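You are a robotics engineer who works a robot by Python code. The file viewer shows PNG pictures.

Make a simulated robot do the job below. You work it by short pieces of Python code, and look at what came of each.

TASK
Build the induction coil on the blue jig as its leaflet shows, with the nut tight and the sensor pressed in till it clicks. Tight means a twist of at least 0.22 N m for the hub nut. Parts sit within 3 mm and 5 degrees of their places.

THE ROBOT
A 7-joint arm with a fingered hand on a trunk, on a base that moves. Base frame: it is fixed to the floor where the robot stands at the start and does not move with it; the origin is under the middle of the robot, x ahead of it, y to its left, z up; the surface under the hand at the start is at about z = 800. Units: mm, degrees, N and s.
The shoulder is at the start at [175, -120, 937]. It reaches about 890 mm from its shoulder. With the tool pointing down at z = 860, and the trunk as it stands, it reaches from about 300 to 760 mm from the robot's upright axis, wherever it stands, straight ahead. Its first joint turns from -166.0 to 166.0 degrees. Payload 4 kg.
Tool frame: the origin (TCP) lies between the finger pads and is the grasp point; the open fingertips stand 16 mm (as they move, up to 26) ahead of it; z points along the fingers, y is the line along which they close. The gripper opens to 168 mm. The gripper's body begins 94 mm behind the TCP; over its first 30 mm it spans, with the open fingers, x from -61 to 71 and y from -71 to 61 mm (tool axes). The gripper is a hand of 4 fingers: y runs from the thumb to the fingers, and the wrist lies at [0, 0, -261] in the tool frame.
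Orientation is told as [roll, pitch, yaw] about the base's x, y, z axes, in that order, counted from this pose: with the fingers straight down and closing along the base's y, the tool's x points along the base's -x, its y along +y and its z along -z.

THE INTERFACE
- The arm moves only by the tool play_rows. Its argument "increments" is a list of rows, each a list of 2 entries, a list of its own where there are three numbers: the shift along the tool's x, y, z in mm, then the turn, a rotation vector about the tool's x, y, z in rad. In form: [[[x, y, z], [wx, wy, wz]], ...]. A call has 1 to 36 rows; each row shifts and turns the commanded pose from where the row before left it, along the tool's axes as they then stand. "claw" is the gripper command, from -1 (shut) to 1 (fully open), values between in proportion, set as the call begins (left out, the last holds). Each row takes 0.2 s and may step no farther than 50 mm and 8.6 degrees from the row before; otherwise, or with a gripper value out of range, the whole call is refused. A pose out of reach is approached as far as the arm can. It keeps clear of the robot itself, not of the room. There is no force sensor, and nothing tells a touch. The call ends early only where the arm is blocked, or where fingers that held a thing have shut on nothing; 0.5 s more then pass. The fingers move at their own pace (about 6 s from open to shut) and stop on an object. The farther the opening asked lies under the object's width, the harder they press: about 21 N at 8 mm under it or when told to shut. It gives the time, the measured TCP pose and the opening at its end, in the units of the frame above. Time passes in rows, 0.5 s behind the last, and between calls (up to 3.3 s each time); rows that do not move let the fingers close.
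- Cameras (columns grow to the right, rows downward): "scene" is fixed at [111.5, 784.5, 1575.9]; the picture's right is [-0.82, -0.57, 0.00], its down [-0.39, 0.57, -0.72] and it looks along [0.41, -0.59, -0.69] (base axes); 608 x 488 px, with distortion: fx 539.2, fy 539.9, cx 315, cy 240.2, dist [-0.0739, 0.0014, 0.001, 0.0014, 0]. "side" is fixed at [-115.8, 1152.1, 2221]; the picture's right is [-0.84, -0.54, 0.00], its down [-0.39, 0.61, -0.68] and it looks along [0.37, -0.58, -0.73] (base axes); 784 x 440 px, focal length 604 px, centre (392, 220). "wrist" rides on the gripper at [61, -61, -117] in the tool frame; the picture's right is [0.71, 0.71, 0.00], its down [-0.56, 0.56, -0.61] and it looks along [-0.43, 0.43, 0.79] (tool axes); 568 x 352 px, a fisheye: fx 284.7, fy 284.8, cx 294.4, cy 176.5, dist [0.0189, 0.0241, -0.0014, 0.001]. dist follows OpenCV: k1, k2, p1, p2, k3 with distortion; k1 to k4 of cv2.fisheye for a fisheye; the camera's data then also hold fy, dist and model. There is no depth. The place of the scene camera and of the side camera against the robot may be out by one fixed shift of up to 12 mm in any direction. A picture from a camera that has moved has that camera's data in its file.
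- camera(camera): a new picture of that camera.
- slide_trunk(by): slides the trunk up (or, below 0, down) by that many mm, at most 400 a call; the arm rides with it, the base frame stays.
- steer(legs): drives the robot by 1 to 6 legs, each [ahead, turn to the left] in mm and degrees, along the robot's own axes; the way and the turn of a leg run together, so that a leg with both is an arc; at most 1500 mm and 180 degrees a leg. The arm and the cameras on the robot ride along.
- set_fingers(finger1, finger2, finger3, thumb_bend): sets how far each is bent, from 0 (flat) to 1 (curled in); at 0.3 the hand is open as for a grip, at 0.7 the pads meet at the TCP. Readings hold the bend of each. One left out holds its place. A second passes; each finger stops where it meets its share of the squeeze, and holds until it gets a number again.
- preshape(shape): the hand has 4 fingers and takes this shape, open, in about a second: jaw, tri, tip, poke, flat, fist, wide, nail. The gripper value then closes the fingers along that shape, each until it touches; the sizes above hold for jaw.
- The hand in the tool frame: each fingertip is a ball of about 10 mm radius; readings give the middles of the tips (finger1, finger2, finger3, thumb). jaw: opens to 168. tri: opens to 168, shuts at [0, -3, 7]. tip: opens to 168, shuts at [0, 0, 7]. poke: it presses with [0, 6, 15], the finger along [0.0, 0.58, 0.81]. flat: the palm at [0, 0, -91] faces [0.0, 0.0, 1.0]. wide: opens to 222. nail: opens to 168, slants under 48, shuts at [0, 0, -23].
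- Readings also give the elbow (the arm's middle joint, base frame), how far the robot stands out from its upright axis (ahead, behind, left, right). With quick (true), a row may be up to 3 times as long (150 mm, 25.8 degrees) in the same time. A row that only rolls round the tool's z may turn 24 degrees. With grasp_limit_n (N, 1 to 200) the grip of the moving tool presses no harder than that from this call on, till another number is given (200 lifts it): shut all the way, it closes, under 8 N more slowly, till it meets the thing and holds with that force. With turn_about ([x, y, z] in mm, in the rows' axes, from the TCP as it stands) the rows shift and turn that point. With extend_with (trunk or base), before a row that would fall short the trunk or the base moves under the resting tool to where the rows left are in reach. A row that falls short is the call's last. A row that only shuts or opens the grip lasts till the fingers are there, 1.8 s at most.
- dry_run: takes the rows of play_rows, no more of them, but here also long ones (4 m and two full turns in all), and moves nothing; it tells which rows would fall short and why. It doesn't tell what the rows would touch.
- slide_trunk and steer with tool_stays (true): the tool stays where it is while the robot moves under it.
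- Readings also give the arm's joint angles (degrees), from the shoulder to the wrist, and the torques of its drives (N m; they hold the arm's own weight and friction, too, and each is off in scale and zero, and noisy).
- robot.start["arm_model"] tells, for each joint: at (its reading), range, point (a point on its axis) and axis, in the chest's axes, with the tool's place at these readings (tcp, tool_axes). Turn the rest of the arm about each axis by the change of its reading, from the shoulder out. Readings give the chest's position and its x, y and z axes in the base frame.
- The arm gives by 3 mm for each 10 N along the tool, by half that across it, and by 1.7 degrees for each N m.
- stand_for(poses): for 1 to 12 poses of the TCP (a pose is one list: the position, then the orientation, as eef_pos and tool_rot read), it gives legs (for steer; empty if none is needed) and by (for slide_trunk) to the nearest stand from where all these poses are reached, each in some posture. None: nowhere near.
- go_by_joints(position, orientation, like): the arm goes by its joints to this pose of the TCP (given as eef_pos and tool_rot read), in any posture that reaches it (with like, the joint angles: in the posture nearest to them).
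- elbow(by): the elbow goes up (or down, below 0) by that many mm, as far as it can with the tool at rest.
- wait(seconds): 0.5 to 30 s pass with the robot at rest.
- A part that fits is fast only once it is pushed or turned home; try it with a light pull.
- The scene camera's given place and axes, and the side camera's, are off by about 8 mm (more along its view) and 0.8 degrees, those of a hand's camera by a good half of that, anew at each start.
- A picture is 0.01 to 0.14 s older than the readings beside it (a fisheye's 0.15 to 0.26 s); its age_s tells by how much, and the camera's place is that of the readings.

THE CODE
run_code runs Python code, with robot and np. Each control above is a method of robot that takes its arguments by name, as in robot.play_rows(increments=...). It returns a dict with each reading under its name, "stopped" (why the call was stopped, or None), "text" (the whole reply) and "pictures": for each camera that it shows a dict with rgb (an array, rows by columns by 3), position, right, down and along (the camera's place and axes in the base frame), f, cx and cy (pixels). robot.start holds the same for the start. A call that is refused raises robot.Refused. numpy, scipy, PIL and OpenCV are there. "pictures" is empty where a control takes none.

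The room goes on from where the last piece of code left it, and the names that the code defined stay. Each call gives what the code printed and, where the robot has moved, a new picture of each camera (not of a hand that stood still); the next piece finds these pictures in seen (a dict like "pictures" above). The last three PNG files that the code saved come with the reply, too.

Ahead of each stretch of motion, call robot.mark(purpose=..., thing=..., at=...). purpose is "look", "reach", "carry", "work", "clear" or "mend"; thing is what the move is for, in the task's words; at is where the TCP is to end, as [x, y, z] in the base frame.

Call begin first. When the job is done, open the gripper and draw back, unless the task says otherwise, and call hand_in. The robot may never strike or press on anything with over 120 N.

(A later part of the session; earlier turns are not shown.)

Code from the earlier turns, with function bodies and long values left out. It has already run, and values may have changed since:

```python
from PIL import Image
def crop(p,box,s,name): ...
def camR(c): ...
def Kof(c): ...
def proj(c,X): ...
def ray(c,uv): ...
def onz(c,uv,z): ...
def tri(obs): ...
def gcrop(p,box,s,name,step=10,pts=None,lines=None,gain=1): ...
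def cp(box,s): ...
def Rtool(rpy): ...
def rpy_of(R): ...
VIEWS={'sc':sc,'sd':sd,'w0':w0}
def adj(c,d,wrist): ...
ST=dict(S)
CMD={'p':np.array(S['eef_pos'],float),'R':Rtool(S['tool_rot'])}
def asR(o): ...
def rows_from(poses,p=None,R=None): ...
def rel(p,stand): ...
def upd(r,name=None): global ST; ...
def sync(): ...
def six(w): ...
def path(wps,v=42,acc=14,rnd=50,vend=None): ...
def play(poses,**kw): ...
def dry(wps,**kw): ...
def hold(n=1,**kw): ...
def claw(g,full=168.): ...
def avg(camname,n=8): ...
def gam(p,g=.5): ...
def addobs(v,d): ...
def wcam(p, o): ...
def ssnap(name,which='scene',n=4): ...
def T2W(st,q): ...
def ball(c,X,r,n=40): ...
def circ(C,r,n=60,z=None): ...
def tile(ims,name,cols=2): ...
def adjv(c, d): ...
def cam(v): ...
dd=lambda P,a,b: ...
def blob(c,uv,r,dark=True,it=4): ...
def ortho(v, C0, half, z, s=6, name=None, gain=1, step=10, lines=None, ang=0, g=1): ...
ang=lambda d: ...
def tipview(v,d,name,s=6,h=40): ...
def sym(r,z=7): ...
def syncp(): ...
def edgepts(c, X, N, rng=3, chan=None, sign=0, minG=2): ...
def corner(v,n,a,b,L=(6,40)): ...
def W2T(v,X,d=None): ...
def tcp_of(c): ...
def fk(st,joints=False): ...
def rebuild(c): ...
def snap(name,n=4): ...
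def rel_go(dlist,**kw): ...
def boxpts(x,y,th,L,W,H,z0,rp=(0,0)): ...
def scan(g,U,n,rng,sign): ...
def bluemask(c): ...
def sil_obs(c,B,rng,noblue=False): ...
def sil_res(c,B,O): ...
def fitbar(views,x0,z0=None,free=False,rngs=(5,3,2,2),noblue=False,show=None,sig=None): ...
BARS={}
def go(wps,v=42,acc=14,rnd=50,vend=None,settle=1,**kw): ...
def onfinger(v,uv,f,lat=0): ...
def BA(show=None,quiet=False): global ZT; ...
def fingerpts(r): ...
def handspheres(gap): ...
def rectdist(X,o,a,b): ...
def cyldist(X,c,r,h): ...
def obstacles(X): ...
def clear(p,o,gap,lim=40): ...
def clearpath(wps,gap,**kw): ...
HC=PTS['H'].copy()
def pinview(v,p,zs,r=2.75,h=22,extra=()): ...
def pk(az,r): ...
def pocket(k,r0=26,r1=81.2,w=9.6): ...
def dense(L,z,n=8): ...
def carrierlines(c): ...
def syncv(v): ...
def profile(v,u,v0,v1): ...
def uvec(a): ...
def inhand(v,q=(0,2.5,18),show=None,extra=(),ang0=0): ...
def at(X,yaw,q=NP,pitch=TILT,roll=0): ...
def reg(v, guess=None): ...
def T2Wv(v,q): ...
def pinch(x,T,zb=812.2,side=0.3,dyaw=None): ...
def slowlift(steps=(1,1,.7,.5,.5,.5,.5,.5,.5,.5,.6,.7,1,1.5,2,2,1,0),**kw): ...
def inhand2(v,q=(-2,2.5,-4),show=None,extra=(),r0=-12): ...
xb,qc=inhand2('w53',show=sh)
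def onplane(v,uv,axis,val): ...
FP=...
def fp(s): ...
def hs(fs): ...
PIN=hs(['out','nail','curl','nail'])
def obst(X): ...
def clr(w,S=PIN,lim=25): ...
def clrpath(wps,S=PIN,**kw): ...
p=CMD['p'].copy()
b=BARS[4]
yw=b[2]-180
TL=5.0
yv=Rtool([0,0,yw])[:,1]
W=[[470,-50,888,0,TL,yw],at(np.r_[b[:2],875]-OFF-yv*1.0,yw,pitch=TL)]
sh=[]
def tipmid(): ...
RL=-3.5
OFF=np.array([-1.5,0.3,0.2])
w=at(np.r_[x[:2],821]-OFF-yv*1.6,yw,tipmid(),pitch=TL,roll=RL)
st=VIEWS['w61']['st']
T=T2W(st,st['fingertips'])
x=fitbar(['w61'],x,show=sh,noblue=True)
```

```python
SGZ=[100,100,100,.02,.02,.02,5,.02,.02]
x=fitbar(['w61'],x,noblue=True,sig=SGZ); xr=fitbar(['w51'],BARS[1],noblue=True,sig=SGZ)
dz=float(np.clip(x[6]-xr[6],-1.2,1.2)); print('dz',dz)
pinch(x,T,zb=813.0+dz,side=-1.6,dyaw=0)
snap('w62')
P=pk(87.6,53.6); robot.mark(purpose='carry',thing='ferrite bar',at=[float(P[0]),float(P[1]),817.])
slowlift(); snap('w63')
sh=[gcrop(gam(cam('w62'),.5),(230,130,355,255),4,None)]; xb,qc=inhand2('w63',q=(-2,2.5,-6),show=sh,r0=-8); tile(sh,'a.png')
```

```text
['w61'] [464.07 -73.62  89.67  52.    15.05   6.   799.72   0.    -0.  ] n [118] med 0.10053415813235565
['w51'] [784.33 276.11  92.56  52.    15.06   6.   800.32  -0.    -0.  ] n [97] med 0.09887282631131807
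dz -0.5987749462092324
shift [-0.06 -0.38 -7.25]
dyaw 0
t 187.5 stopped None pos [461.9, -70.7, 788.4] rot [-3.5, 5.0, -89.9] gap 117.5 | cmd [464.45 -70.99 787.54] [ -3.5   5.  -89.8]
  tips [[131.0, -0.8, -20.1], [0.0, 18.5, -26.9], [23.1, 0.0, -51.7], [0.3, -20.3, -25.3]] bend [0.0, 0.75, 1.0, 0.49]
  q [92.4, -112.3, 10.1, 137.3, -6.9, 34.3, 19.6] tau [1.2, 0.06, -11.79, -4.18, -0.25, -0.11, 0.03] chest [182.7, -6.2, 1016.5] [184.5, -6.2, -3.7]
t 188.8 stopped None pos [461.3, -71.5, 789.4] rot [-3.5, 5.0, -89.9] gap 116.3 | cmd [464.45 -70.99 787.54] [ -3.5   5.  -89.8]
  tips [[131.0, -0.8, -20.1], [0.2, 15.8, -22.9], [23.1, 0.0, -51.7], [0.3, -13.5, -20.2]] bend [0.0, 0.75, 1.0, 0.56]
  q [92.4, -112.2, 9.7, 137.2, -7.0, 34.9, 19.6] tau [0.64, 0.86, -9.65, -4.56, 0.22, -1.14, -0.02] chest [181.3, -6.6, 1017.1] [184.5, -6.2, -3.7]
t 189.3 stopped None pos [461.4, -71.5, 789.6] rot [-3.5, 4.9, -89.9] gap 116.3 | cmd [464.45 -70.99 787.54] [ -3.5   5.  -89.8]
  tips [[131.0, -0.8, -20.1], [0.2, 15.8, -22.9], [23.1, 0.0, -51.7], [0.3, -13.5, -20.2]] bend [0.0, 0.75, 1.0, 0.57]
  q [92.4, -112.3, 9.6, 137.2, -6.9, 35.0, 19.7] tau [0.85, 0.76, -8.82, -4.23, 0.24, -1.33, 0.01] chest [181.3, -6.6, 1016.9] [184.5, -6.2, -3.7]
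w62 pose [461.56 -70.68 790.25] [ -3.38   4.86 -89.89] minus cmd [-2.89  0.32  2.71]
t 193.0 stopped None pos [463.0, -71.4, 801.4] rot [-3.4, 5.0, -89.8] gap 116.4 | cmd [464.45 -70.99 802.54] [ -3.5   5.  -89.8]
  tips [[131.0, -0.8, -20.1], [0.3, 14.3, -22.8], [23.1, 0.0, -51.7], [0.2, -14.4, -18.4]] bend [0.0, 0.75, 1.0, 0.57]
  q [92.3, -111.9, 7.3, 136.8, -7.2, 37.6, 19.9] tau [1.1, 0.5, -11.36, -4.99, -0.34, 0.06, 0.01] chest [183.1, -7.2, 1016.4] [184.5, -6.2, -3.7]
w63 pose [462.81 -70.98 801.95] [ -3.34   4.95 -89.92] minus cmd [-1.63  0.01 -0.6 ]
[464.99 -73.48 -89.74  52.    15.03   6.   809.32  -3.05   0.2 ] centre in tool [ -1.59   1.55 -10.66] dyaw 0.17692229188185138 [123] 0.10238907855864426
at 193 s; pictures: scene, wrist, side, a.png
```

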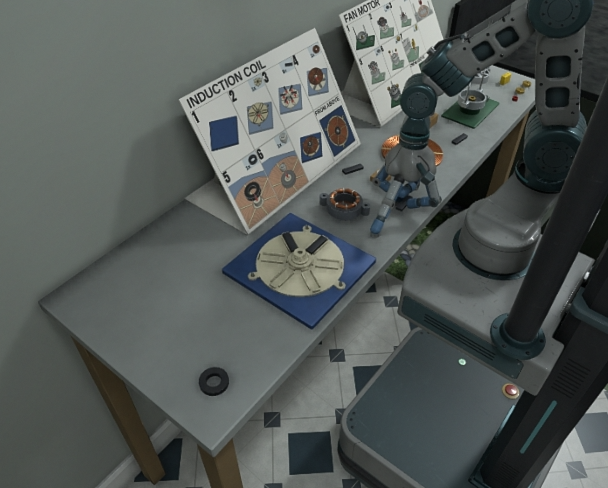

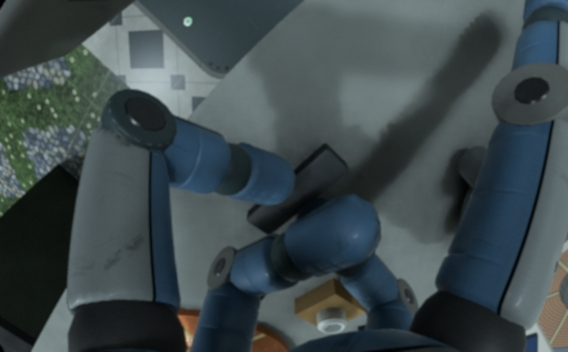

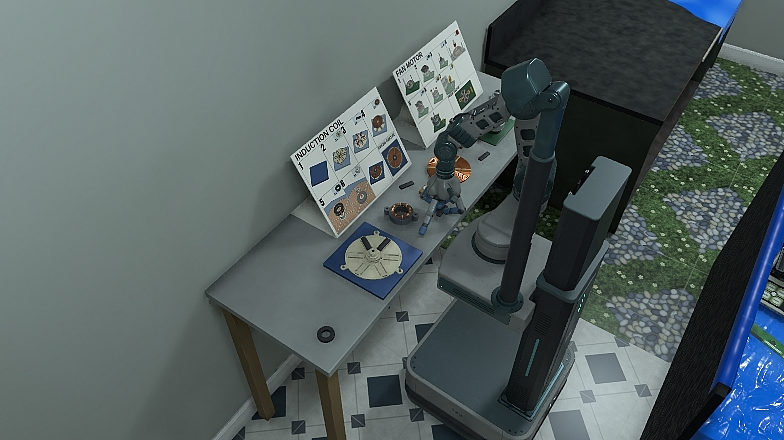

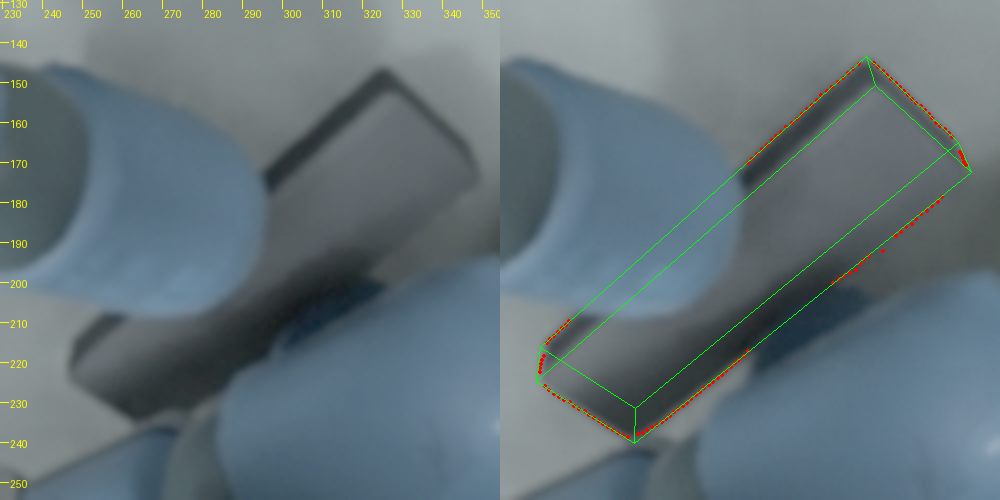

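```python
az=207.6; P=pk(az,53.6); yp=az-360-0.2; RP=-2.0; TP=4.8; OFF=np.array([-1.8,0.0,0.3])
robot.mark(purpose='carry',thing='ferrite bar',at=[float(P[0]),float(P[1]),814.])
W=[at([465,-70,845],yw,qc,TL,RL),at([478,70,850],-122,qc,TL,RL),at(np.r_[P,846]-OFF+[-1,-6,0],yp,qc,TP,RP),at(np.r_[P,831]-OFF,yp,qc,TP,RP)]
print(clrpath(W,rnd=[20,40,10]))
go(W,v=20,acc=3.5,vend=3,rnd=[20,40,10])
snap('w64'); reg('w64'); X=T2Wv('w64',qc); print(X,P)
gcrop(gam(cam('w64'),.6),(200,100,420,280),5,'b.png',lines=[proj(cam('w64'),circ(HC,4.3))])
```

```text
{'stator': (17.7, 1, -34, [473.0, 27.0, 838.0]), 'hub': (12.0, 0, -14, [481.0, 91.0, 839.0])}
t 198.6 stopped None pos [500.3, 184.8, 820.3] rot [-1.8, 4.8, -152.3] gap 116.4 | cmd [500.24 183.92 820.27] [  -2.     4.8 -152.6]
  tips [[131.0, -0.8, -20.1], [0.3, 14.3, -22.8], [23.1, 0.0, -51.7], [0.2, -14.4, -18.4]] bend [0.0, 0.75, 1.0, 0.57]
  q [46.6, -117.0, 16.3, 119.3, 2.0, 39.4, 127.4] tau [1.4, 0.05, -16.44, -5.48, 0.06, -0.45, 0.0] chest [183.0, -5.8, 1017.3] [184.5, -6.2, -3.7]
w64 pose [499.65 185.24 819.95] [  -1.82    4.82 -152.29] minus cmd [-0.58  1.31 -0.32]
reg w64 [ 0.7  -2.04  0.  ]
[[499.03 180.37 830.38]] [497.12 181.08]
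at 199 s; pictures: scene, wrist, side, b.png
```

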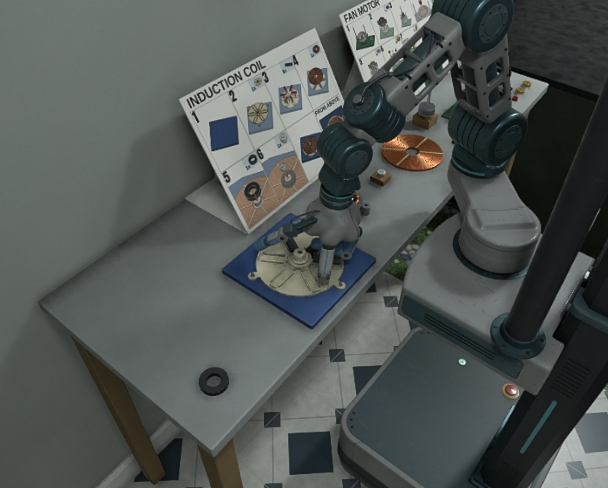

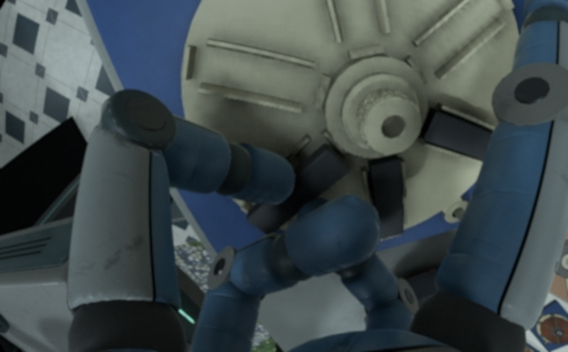

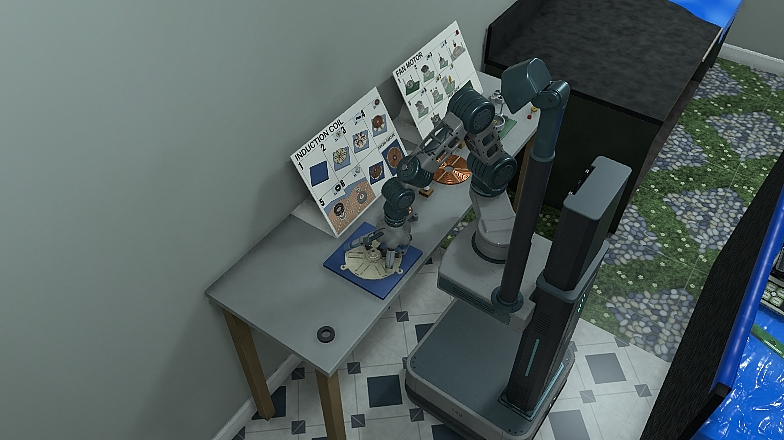

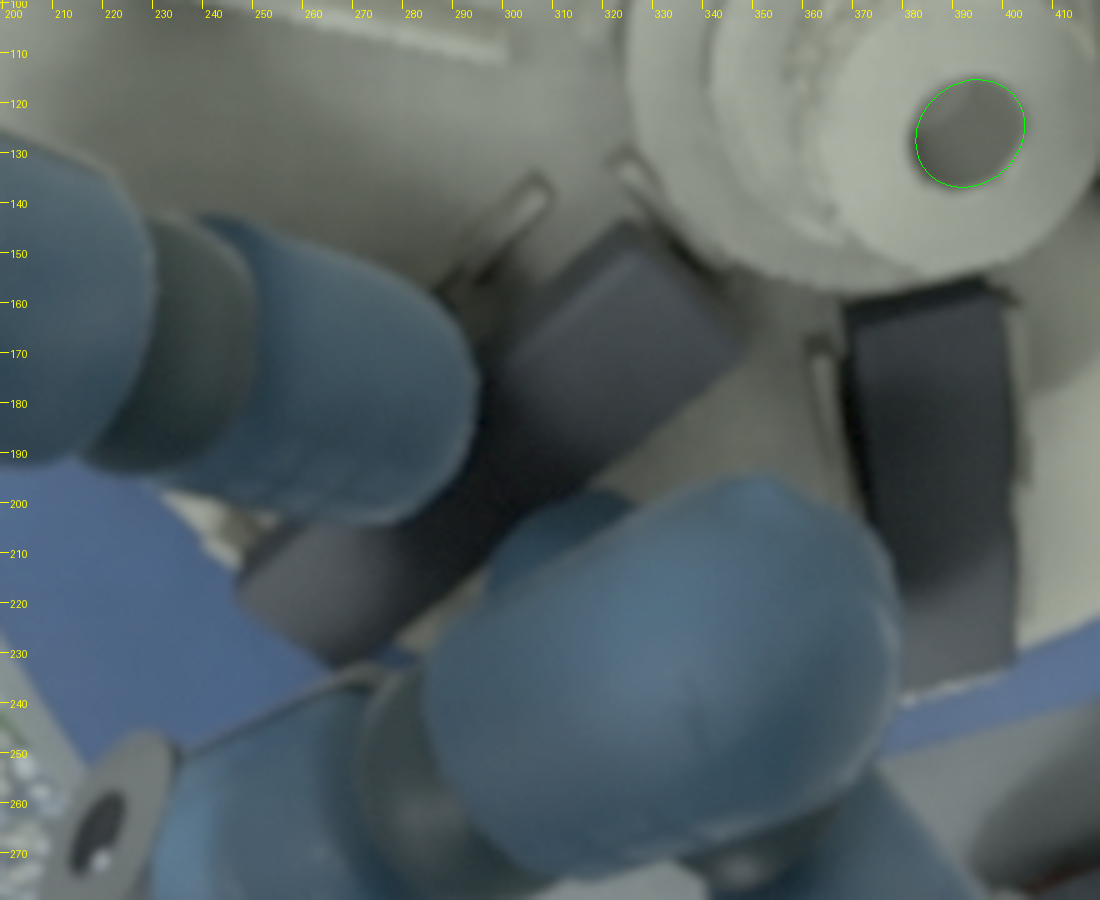

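```python
def lower(X,P,z=824.3,side=-0.5,**kw):
    yv=CMD['R'][:,1]*[1,1,0]; d=np.r_[P,z]+yv*side-np.ravel(X); print('d',d)
    return rel_go([[d[0],d[1],d[2]*.45,0],[*d,0]],v=2.5,acc=1.5,rnd=2,**kw)
lower(X,P,grasp_limit_n=6)
snap('w65'); reg('w65'); X=T2Wv('w65',qc); print(X,P)
gcrop(gam(cam('w65'),.6),(200,100,420,280),5,'b.png')
```

```text
d [-2.14  1.15 -6.08]
t 199.8 stopped None pos [496.4, 185.8, 813.4] rot [-1.9, 4.8, -152.7] gap 116.4 | cmd [498.1  185.07 814.19] [  -2.     4.8 -152.6]
  tips [[131.0, -0.8, -20.1], [-0.3, 13.8, -21.2], [23.1, 0.0, -51.7], [-0.6, -14.1, -17.0]] bend [0.0, 0.75, 1.0, 0.57]
  q [46.6, -117.4, 17.0, 119.8, 2.1, 38.2, 128.3] tau [1.32, 0.09, -15.81, -5.25, -0.17, -0.42, 0.02] chest [182.9, -5.9, 1017.3] [184.5, -6.2, -3.7]
w65 pose [496.94 185.83 814.03] [  -1.86    4.83 -152.75] minus cmd [-1.15  0.76 -0.16]
reg w65 [-0.84 -1.16  0.  ]
[[494.77 181.85 824.47]] [497.12 181.08]
at 200 s; pictures: scene, wrist, side, b.png
```

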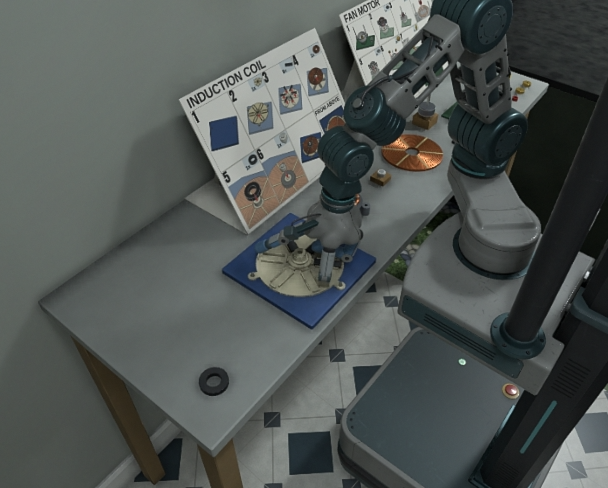

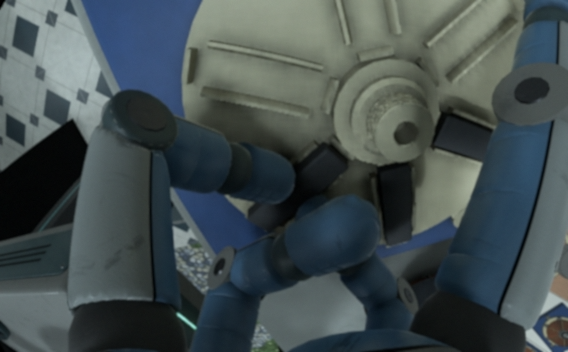

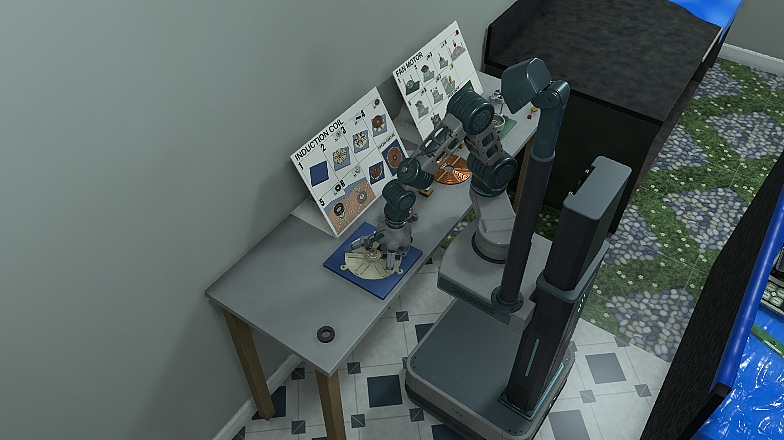

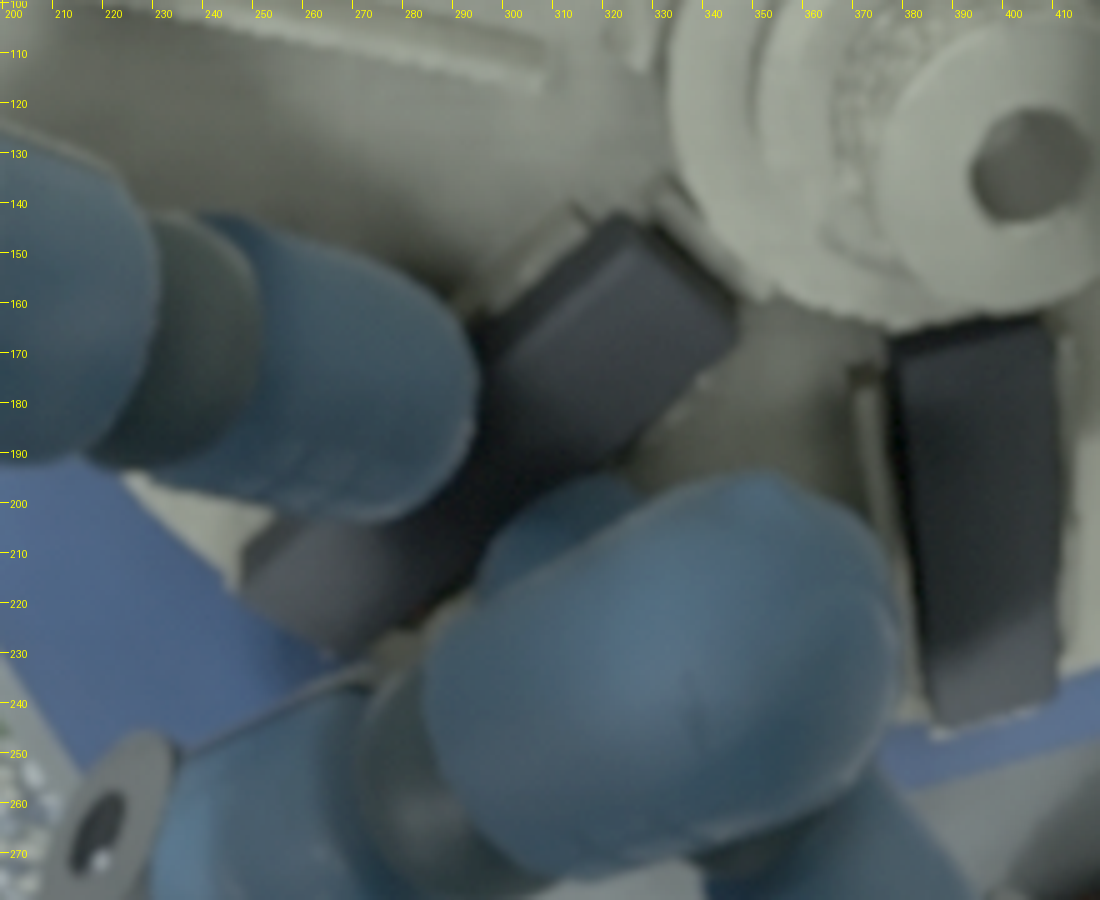

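```python
rel_go([[1.7,-0.2,0,0]],v=2.5,acc=2.5,settle=1)
snap('w66'); reg('w66'); X=T2Wv('w66',qc); print(X,P)
gcrop(gam(cam('w66'),.6),(200,100,420,280),5,'b.png')
```

```text
t 200.9 stopped None pos [498.6, 184.8, 814.3] rot [-1.9, 4.9, -152.8] gap 116.4 | cmd [499.8  184.87 814.19] [  -2.     4.8 -152.6]
  tips [[131.0, -0.8, -20.1], [-0.3, 13.1, -20.5], [23.1, 0.0, -51.7], [-0.6, -14.1, -17.0]] bend [0.0, 0.75, 1.0, 0.57]
  q [46.6, -117.1, 17.0, 119.7, 2.0, 38.3, 128.0] tau [1.45, 0.52, -15.73, -5.39, 0.3, -0.5, -0.02] chest [182.8, -6.0, 1017.3] [184.5, -6.2, -3.7]
w66 pose [498.04 184.87 814.41] [  -1.9     4.85 -152.8 ] minus cmd [-1.75 -0.    0.22]
reg w66 [-1.55 -0.15  0.  ]
[[495.15 181.89 824.84]] [497.12 181.08]
at 201 s; pictures: scene, wrist, side, b.png
```

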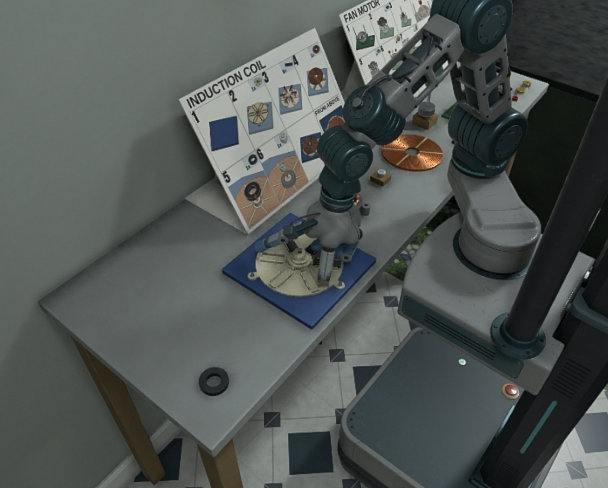

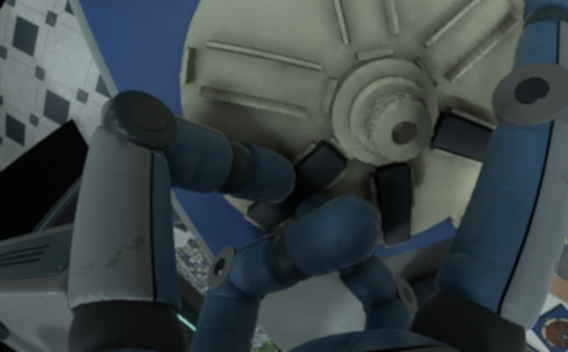

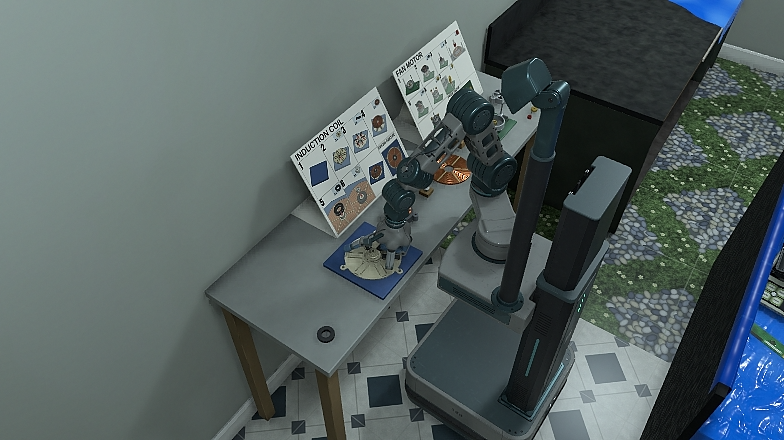

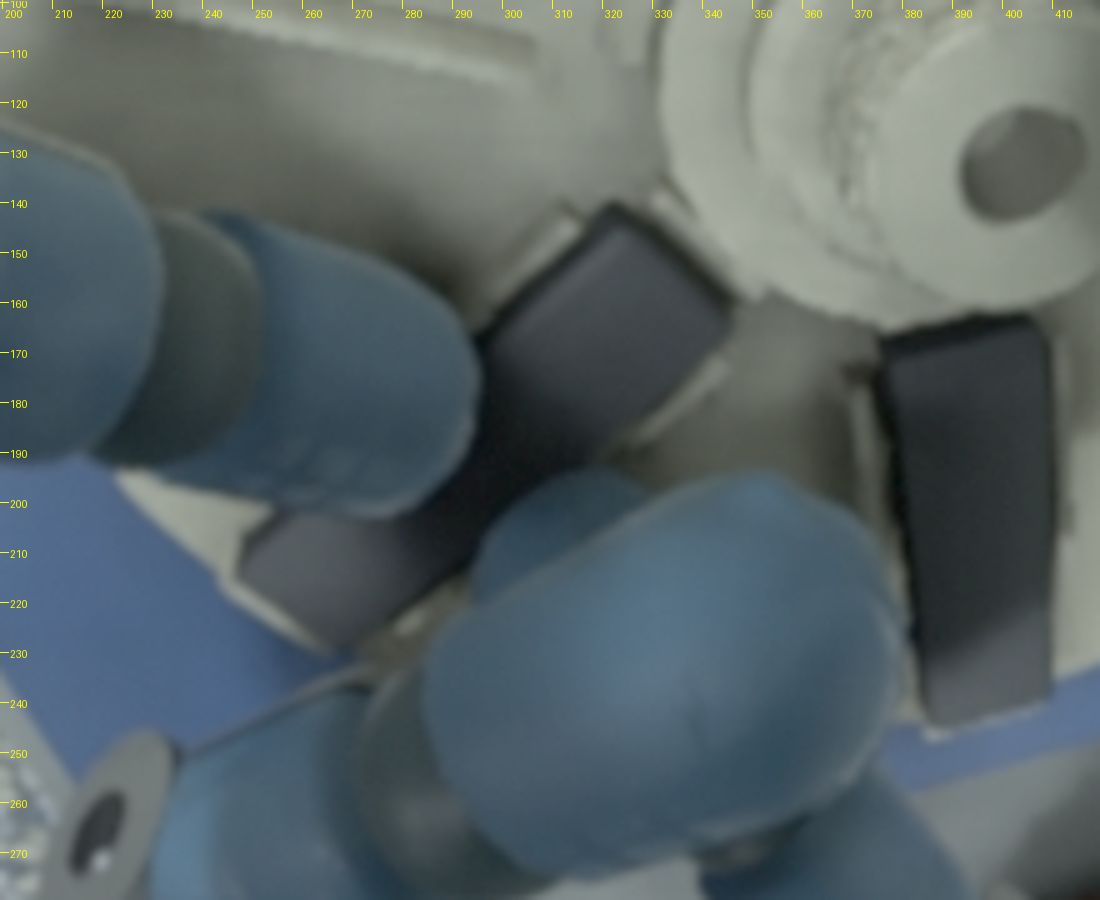

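```python
sh=[]; xx=fitbar(['w66'],[*P,27.6],z0=817,noblue=True,show=sh,rngs=(2,2),sig=[100,100,100,.02,.02,.02,3,3,3]); print(P)
ssnap('sc66'); ssnap('sd66','side')
print([ (k,np.round(v['st']['eef_pos']).tolist()) for k,v in VIEWS.items() if k[0]=='w' and 'st' in v and v['st']['eef_pos'][1]<0], [k for k in VIEWS if k[0]=='s'][:6])
gcrop(gam(cam('sc66'),.7),(340,40,500,190),7,'a.png')
Image.fromarray(gam(cam('w0'),.7)).resize((1420,880),Image.BICUBIC).save('b.png')
```

```text
['w66'] [496.3  183.53  27.22  52.    15.05   6.   820.93  -1.56   0.48] n [116] med 0.15898336273865865
[497.12 181.08]
[('w0', [465.0, -207.0, 1057.0]), ('w1', [632.0, -243.0, 1057.0]), ('w60', [463.0, -70.0, 852.0]), ('w61', [462.0, -71.0, 794.0]), ('w62', [462.0, -71.0, 790.0]), ('w63', [463.0, -71.0, 802.0])] ['sc', 'sd', 'sc1', 'sd1', 'sc2', 'sd2']
at 201 s; pictures: a.png, b.png
```

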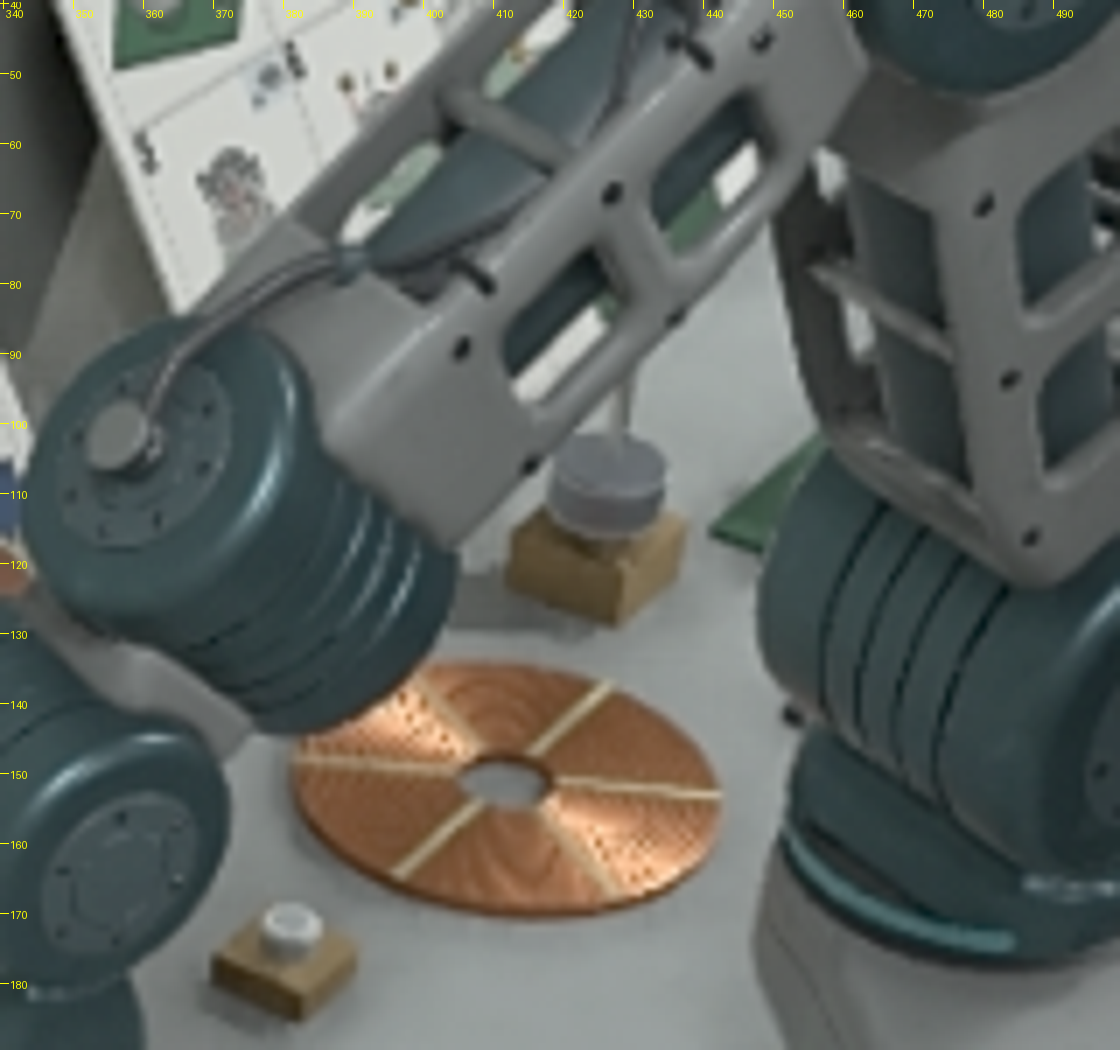

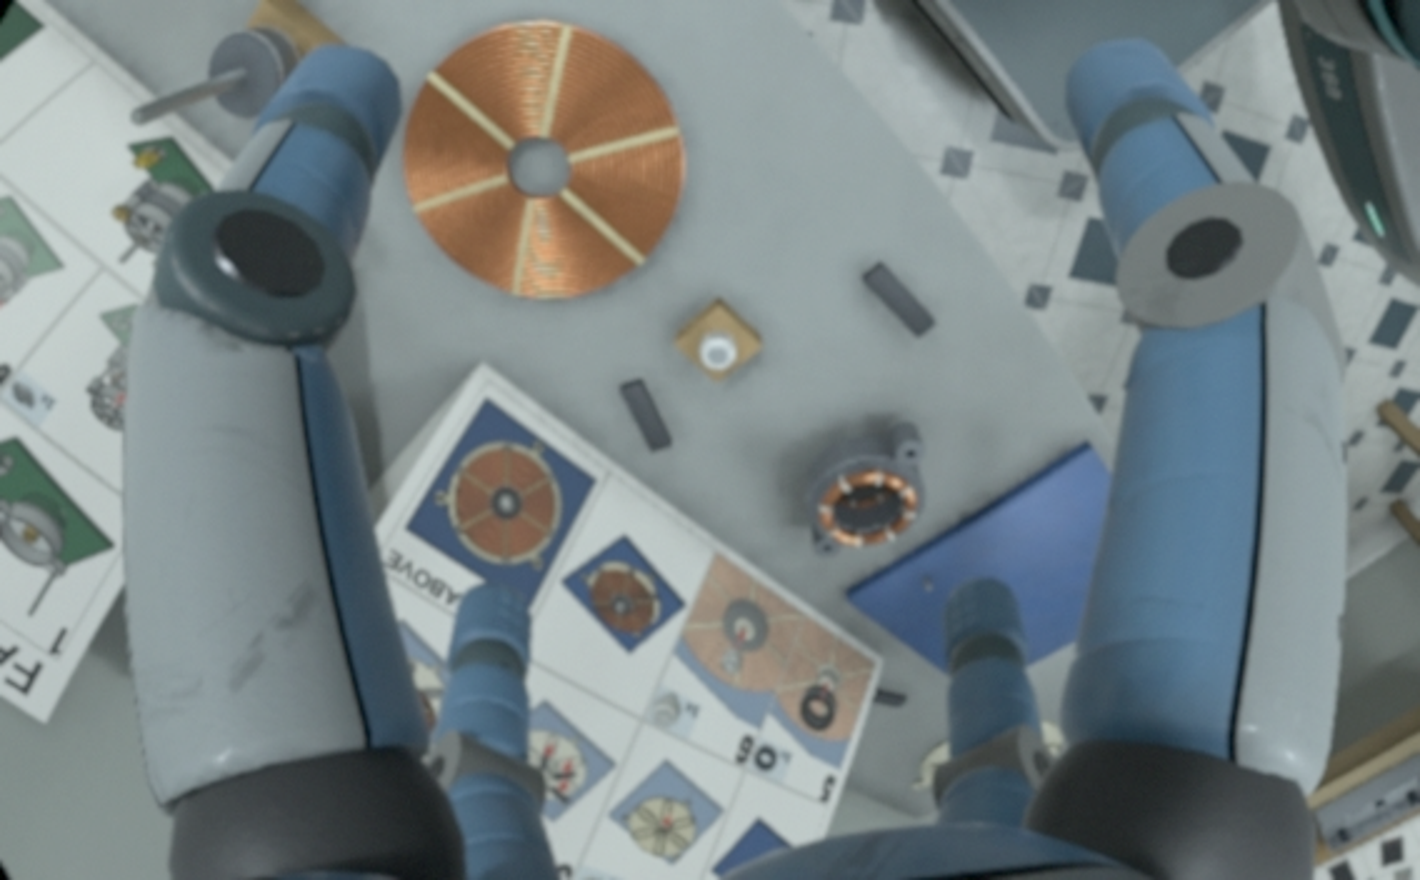

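```python
robot.mark(purpose='clear',thing='ferrite bar',at=[500.,175.,890.])
upd(robot.set_fingers(finger2=0.45,thumb_bend=0.45))
snap('w67'); reg('w67'); sh=[]; xx=fitbar(['w67'],[*P,27.6],z0=817,noblue=True,show=sh,rngs=(2,2)); print(P)
gcrop(gam(cam('w67'),.6),(200,100,420,280),5,'b.png')
c=cam('sc66'); f=lambda x,y:(340+x/7-.5,40+y/7-.5)
for n,uv in dict(r1=(505,588),r2=(615,625),r3=(683,565),s1=(211,985),s2=(300,1020),s3=(356,972),g=(708,533)).items(): print(n,onz(c,f(*uv),800.3))
w0=lambda x,y:(x/2.5-.5,y/2.5-.5)
```

```text
t 202.2 stopped None pos [500.1, 185.6, 816.7] rot [-2.1, 4.9, -152.9] gap 118.0 | cmd [499.8  184.87 814.19] [  -2.     4.8 -152.6]
  tips [[131.0, -0.8, -20.1], [0.1, 20.0, -15.3], [23.1, 0.0, -51.7], [-0.3, -23.3, -12.8]] bend [0.0, 0.71, 1.0, 0.53]
  q [46.7, -116.9, 16.8, 119.6, 1.8, 38.5, 127.9] tau [1.17, 0.04, -12.92, -4.68, -0.42, -0.71, -0.02] chest [182.8, -6.2, 1017.3] [184.6, -6.2, -3.7]
w67 pose [499.82 185.34 816.28] [  -2.11    4.85 -152.86] minus cmd [0.03 0.47 2.09]
reg w67 [-2.42 -0.41  0.  ]
['w67'] [496.85 181.18  27.56  52.07  15.7    6.02 817.    -0.     0.  ] n [146] med 0.21008637784926068
[497.12 181.08]
r1 [[ 607.38 -390.36  800.3 ]]
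r2 [[ 561.57 -392.13  800.3 ]]
r3 [[ 559.14 -446.84  800.3 ]]
s1 [[ 573.09 -111.17  800.3 ]]
s2 [[ 539.63 -112.32  800.3 ]]
s3 [[ 537.15 -145.94  800.3 ]]
g [[ 561.4  -474.41  800.3 ]]
at 202 s; pictures: scene, wrist, side, b.png
```

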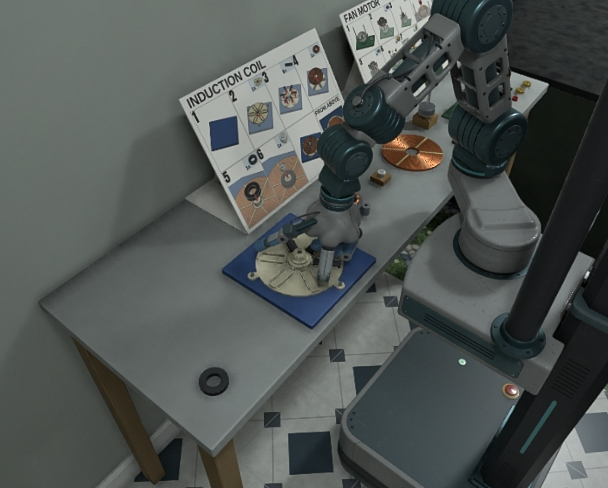

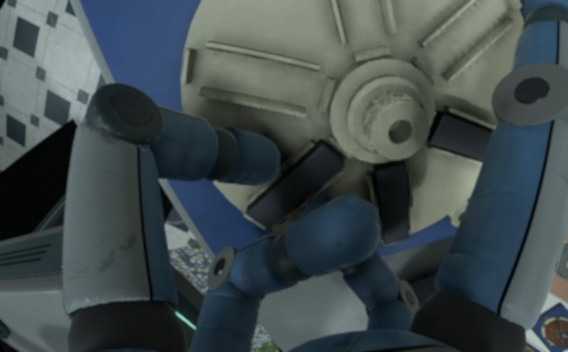

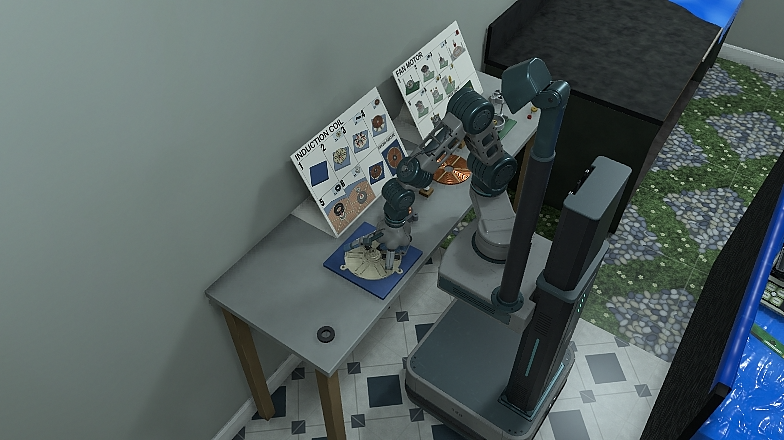

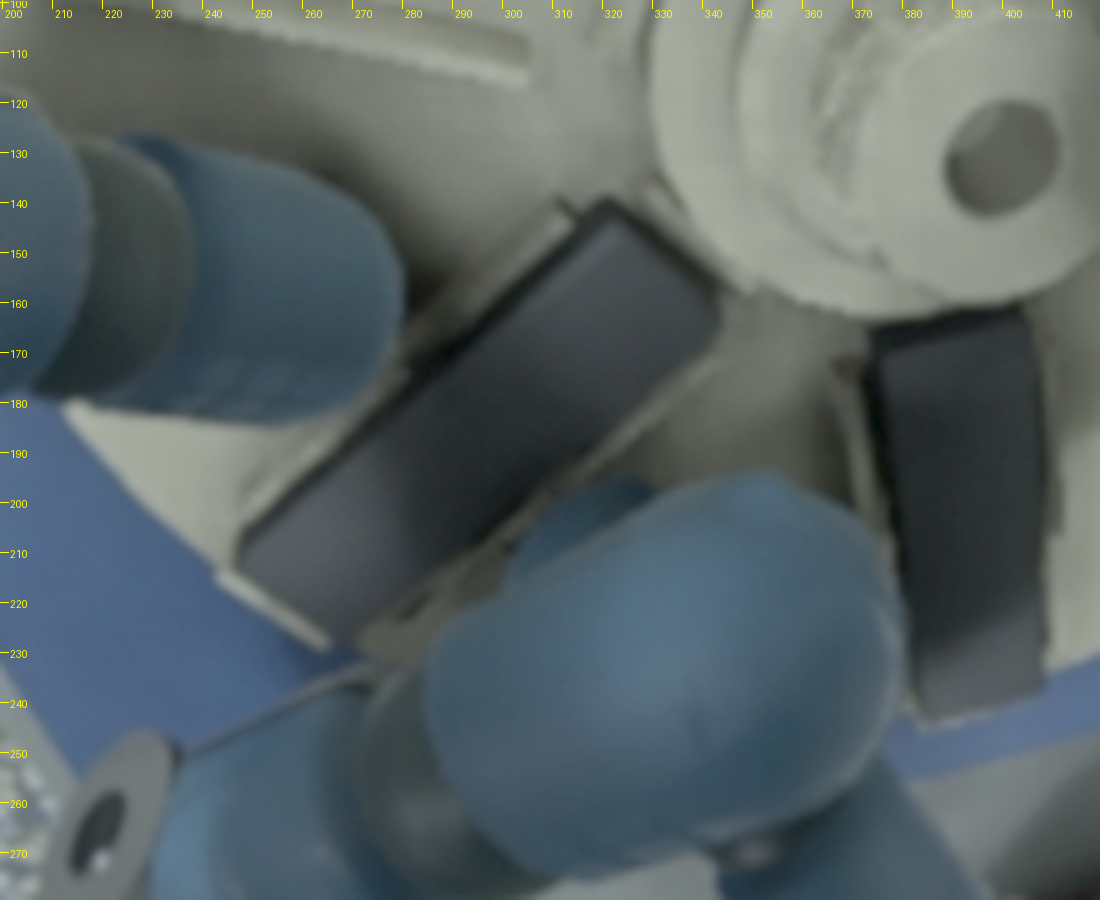

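```python
_ob=obstacles
def boxdist(X,lo,hi): 
    d=np.maximum(np.array(lo)-X,X-np.array(hi)); return np.where((d<0).all(1),d.max(1),np.linalg.norm(np.maximum(d,0),axis=1))
def obst(X):
    o=_ob(X); o['hub']=cyldist(X,HC[:2],12,44)
    o['rotor']=np.minimum(np.minimum(cyldist(X,[584,-416],20,55),cyldist(X,[584,-416],5,137)),boxdist(X,[560,-445,790],[608,-390,826]))
    o['sensor']=np.minimum(cyldist(X,[555.2,-129],9.5,26),boxdist(X,[537.5,-147,790],[573,-111,816]))
    return o
p=CMD['p'].copy(); b=BARS[5]; yw=b[2]-180; TL=5.5; RL=-3.5; yv=Rtool([0,0,yw])[:,1]; OFF=np.array([-1.2,0.3,0.2])
W0=[[p[0],p[1],p[2]+45,-1,4.8,-152.6],[492,130,890,0,4,-112]]
W=[[470,-360,890,-2,TL,yw],at(np.r_[b[:2],872]-OFF-yv*4.0,yw,pitch=TL,roll=RL)]
w=at(np.r_[b[:2],812]-OFF-yv*1.0,yw,pitch=TL,roll=RL)
print(clrpath(W0+W+[w],rnd=20)); dry(W0+W+[w],rnd=20)
```

```text
{'rotor': (3.4, 1, -51, [470.0, -393.0, 789.0])}
25 every row is in reach
fingertips at the last pose, as now bent (base frame): [[496.0, -266.0, 821.0], [489.0, -398.0, 803.0], [476.0, -375.0, 842.0], [447.0, -389.0, 802.0]]
at 202 s; pictures: scene, wrist, side
```

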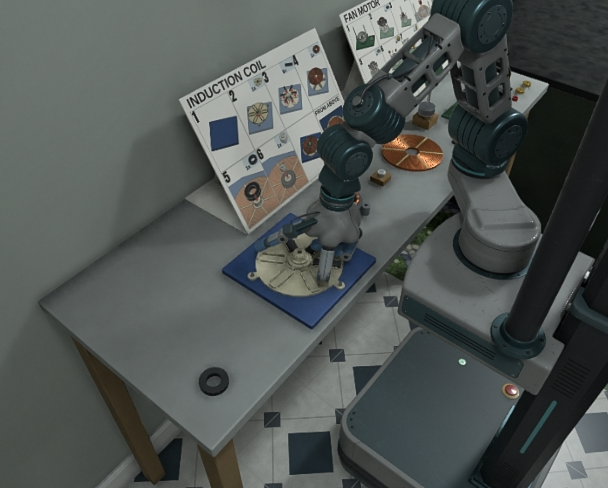

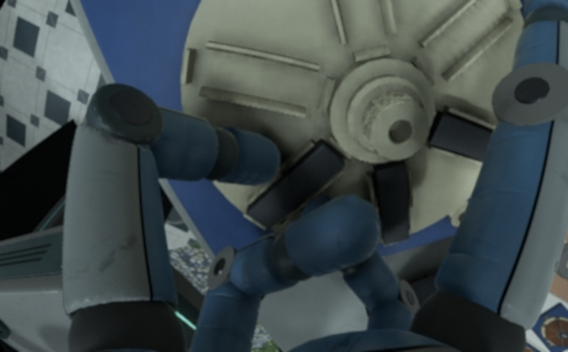

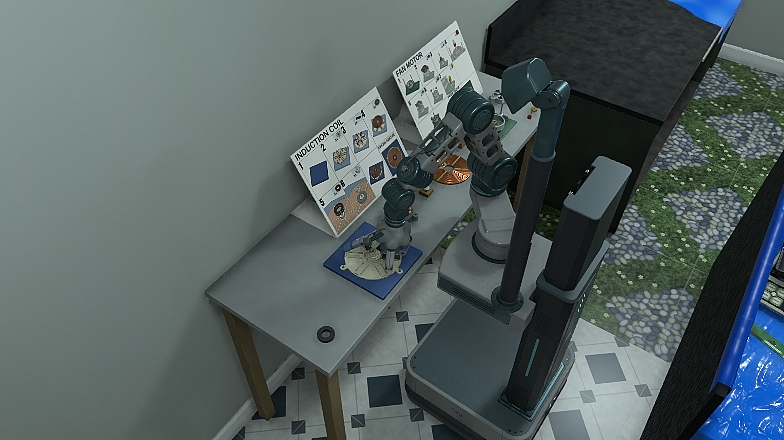

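```python
RL=-2.5
robot.mark(purpose='clear',thing='ferrite bar',at=[492.,130.,890.])
go(W0,v=40,acc=9,vend=14,rnd=20,settle=0)
robot.mark(purpose='reach',thing='ferrite bar',at=[float(v) for v in w[:3]])
hold(1,claw=claw(22),grasp_limit_n=200)
snap('w68')
upd(robot.set_fingers(finger3=1.0,finger1=0.0))
W=[[468,-360,890,-2,TL,yw],at(np.r_[b[:2],860]-OFF-yv*3.0,yw,pitch=TL,roll=RL)]
go(W,v=38,acc=9,vend=5,rnd=40,settle=1)
snap('w69'); ssnap('sc69'); ssnap('sd69','side')
Image.fromarray(gam(cam('w69'),.7)).resize((1136,704),Image.BICUBIC).save('a.png')
gcrop(gam(cam('sc69'),.7),(380,30,540,180),6,'b.png')
sh=[]; x=fitbar(['w69'],b,show=sh,noblue=True,rngs=(8,5,3,2)); tile(sh,'c.png')
```

```text
t 204.7 stopped None pos [491.0, 130.8, 890.0] rot [0.1, 4.3, -112.0] gap 125.9 | cmd [492. 130. 890.] [   0.    4. -112.]
  tips [[131.0, -0.8, -20.1], [0.1, 38.6, -6.0], [23.1, 0.0, -51.7], [-0.1, -47.9, 1.0]] bend [0.0, 0.58, 1.0, 0.45]
  q [47.5, -112.7, -1.4, 125.5, -0.6, 51.6, 84.0] tau [1.44, 0.46, -10.41, -6.71, -0.09, -0.2, 0.04] chest [182.9, -6.0, 1017.3] [184.5, -6.2, -3.7]
t 205.4 stopped None pos [491.1, 131.1, 890.0] rot [0.1, 4.2, -112.2] gap 33.0 | cmd [492. 130. 890.] [   0.    4. -112.]
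  tips [[124.1, 0.1, -12.8], [0.0, 26.1, -23.7], [-120.4, -0.6, -9.9], [0.3, -27.8, -23.2]] bend [0.05, 0.69, 0.08, 0.45]
  q [47.5, -112.7, -1.3, 125.4, -0.6, 51.7, 84.1] tau [1.12, 0.5, -10.57, -6.34, -0.05, -0.21, 0.02] chest [182.9, -5.9, 1017.3] [184.5, -6.2, -3.7]
w68 pose [490.52 130.58 890.51] [   0.11    4.17 -112.24] minus cmd [-1.48  0.58  0.51]
t 206.9 stopped None pos [491.1, 131.1, 890.0] rot [0.1, 4.3, -112.2] gap 113.1 | cmd [492. 130. 890.] [   0.    4. -112.]
  tips [[126.1, -0.1, -14.9], [-0.4, 19.0, -25.6], [-88.4, 0.0, 9.8], [-0.2, -22.1, -25.3]] bend [0.0, 0.74, 0.32, 0.48]
  q [47.5, -112.7, -1.3, 125.4, -0.6, 51.7, 84.1] tau [1.19, 0.56, -10.52, -6.37, -0.08, -0.28, 0.01] chest [182.9, -5.9, 1017.3] [184.5, -6.2, -3.7]
t 211.6 stopped None pos [466.8, -392.0, 836.6] rot [-2.4, 5.5, -101.5] gap 113.1 | cmd [ 468.93 -392.2   836.73] [  -2.5     5.5  -101.56]
  tips [[126.1, -0.1, -14.9], [-0.4, 19.0, -25.6], [23.5, 1.3, -31.9], [-0.2, -22.1, -25.3]] bend [0.0, 0.74, 0.92, 0.48]
  q [98.0, -57.7, 18.9, 111.4, -5.7, 54.6, -28.3] tau [1.21, 0.33, -16.47, -5.57, -0.14, 0.13, 0.04] chest [182.4, -5.6, 1017.4] [184.5, -6.2, -3.7]
w69 pose [ 466.39 -391.91  836.98] [  -2.37    5.48 -101.45] minus cmd [-2.54  0.29  0.25]
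['w69'] [ 473.36 -395.3    78.53   52.     14.95    6.    800.77    0.     -0.  ] n [113] med 0.09869625977763363
at 212 s; pictures: scene, wrist, side, a.png, b.png, c.png
```

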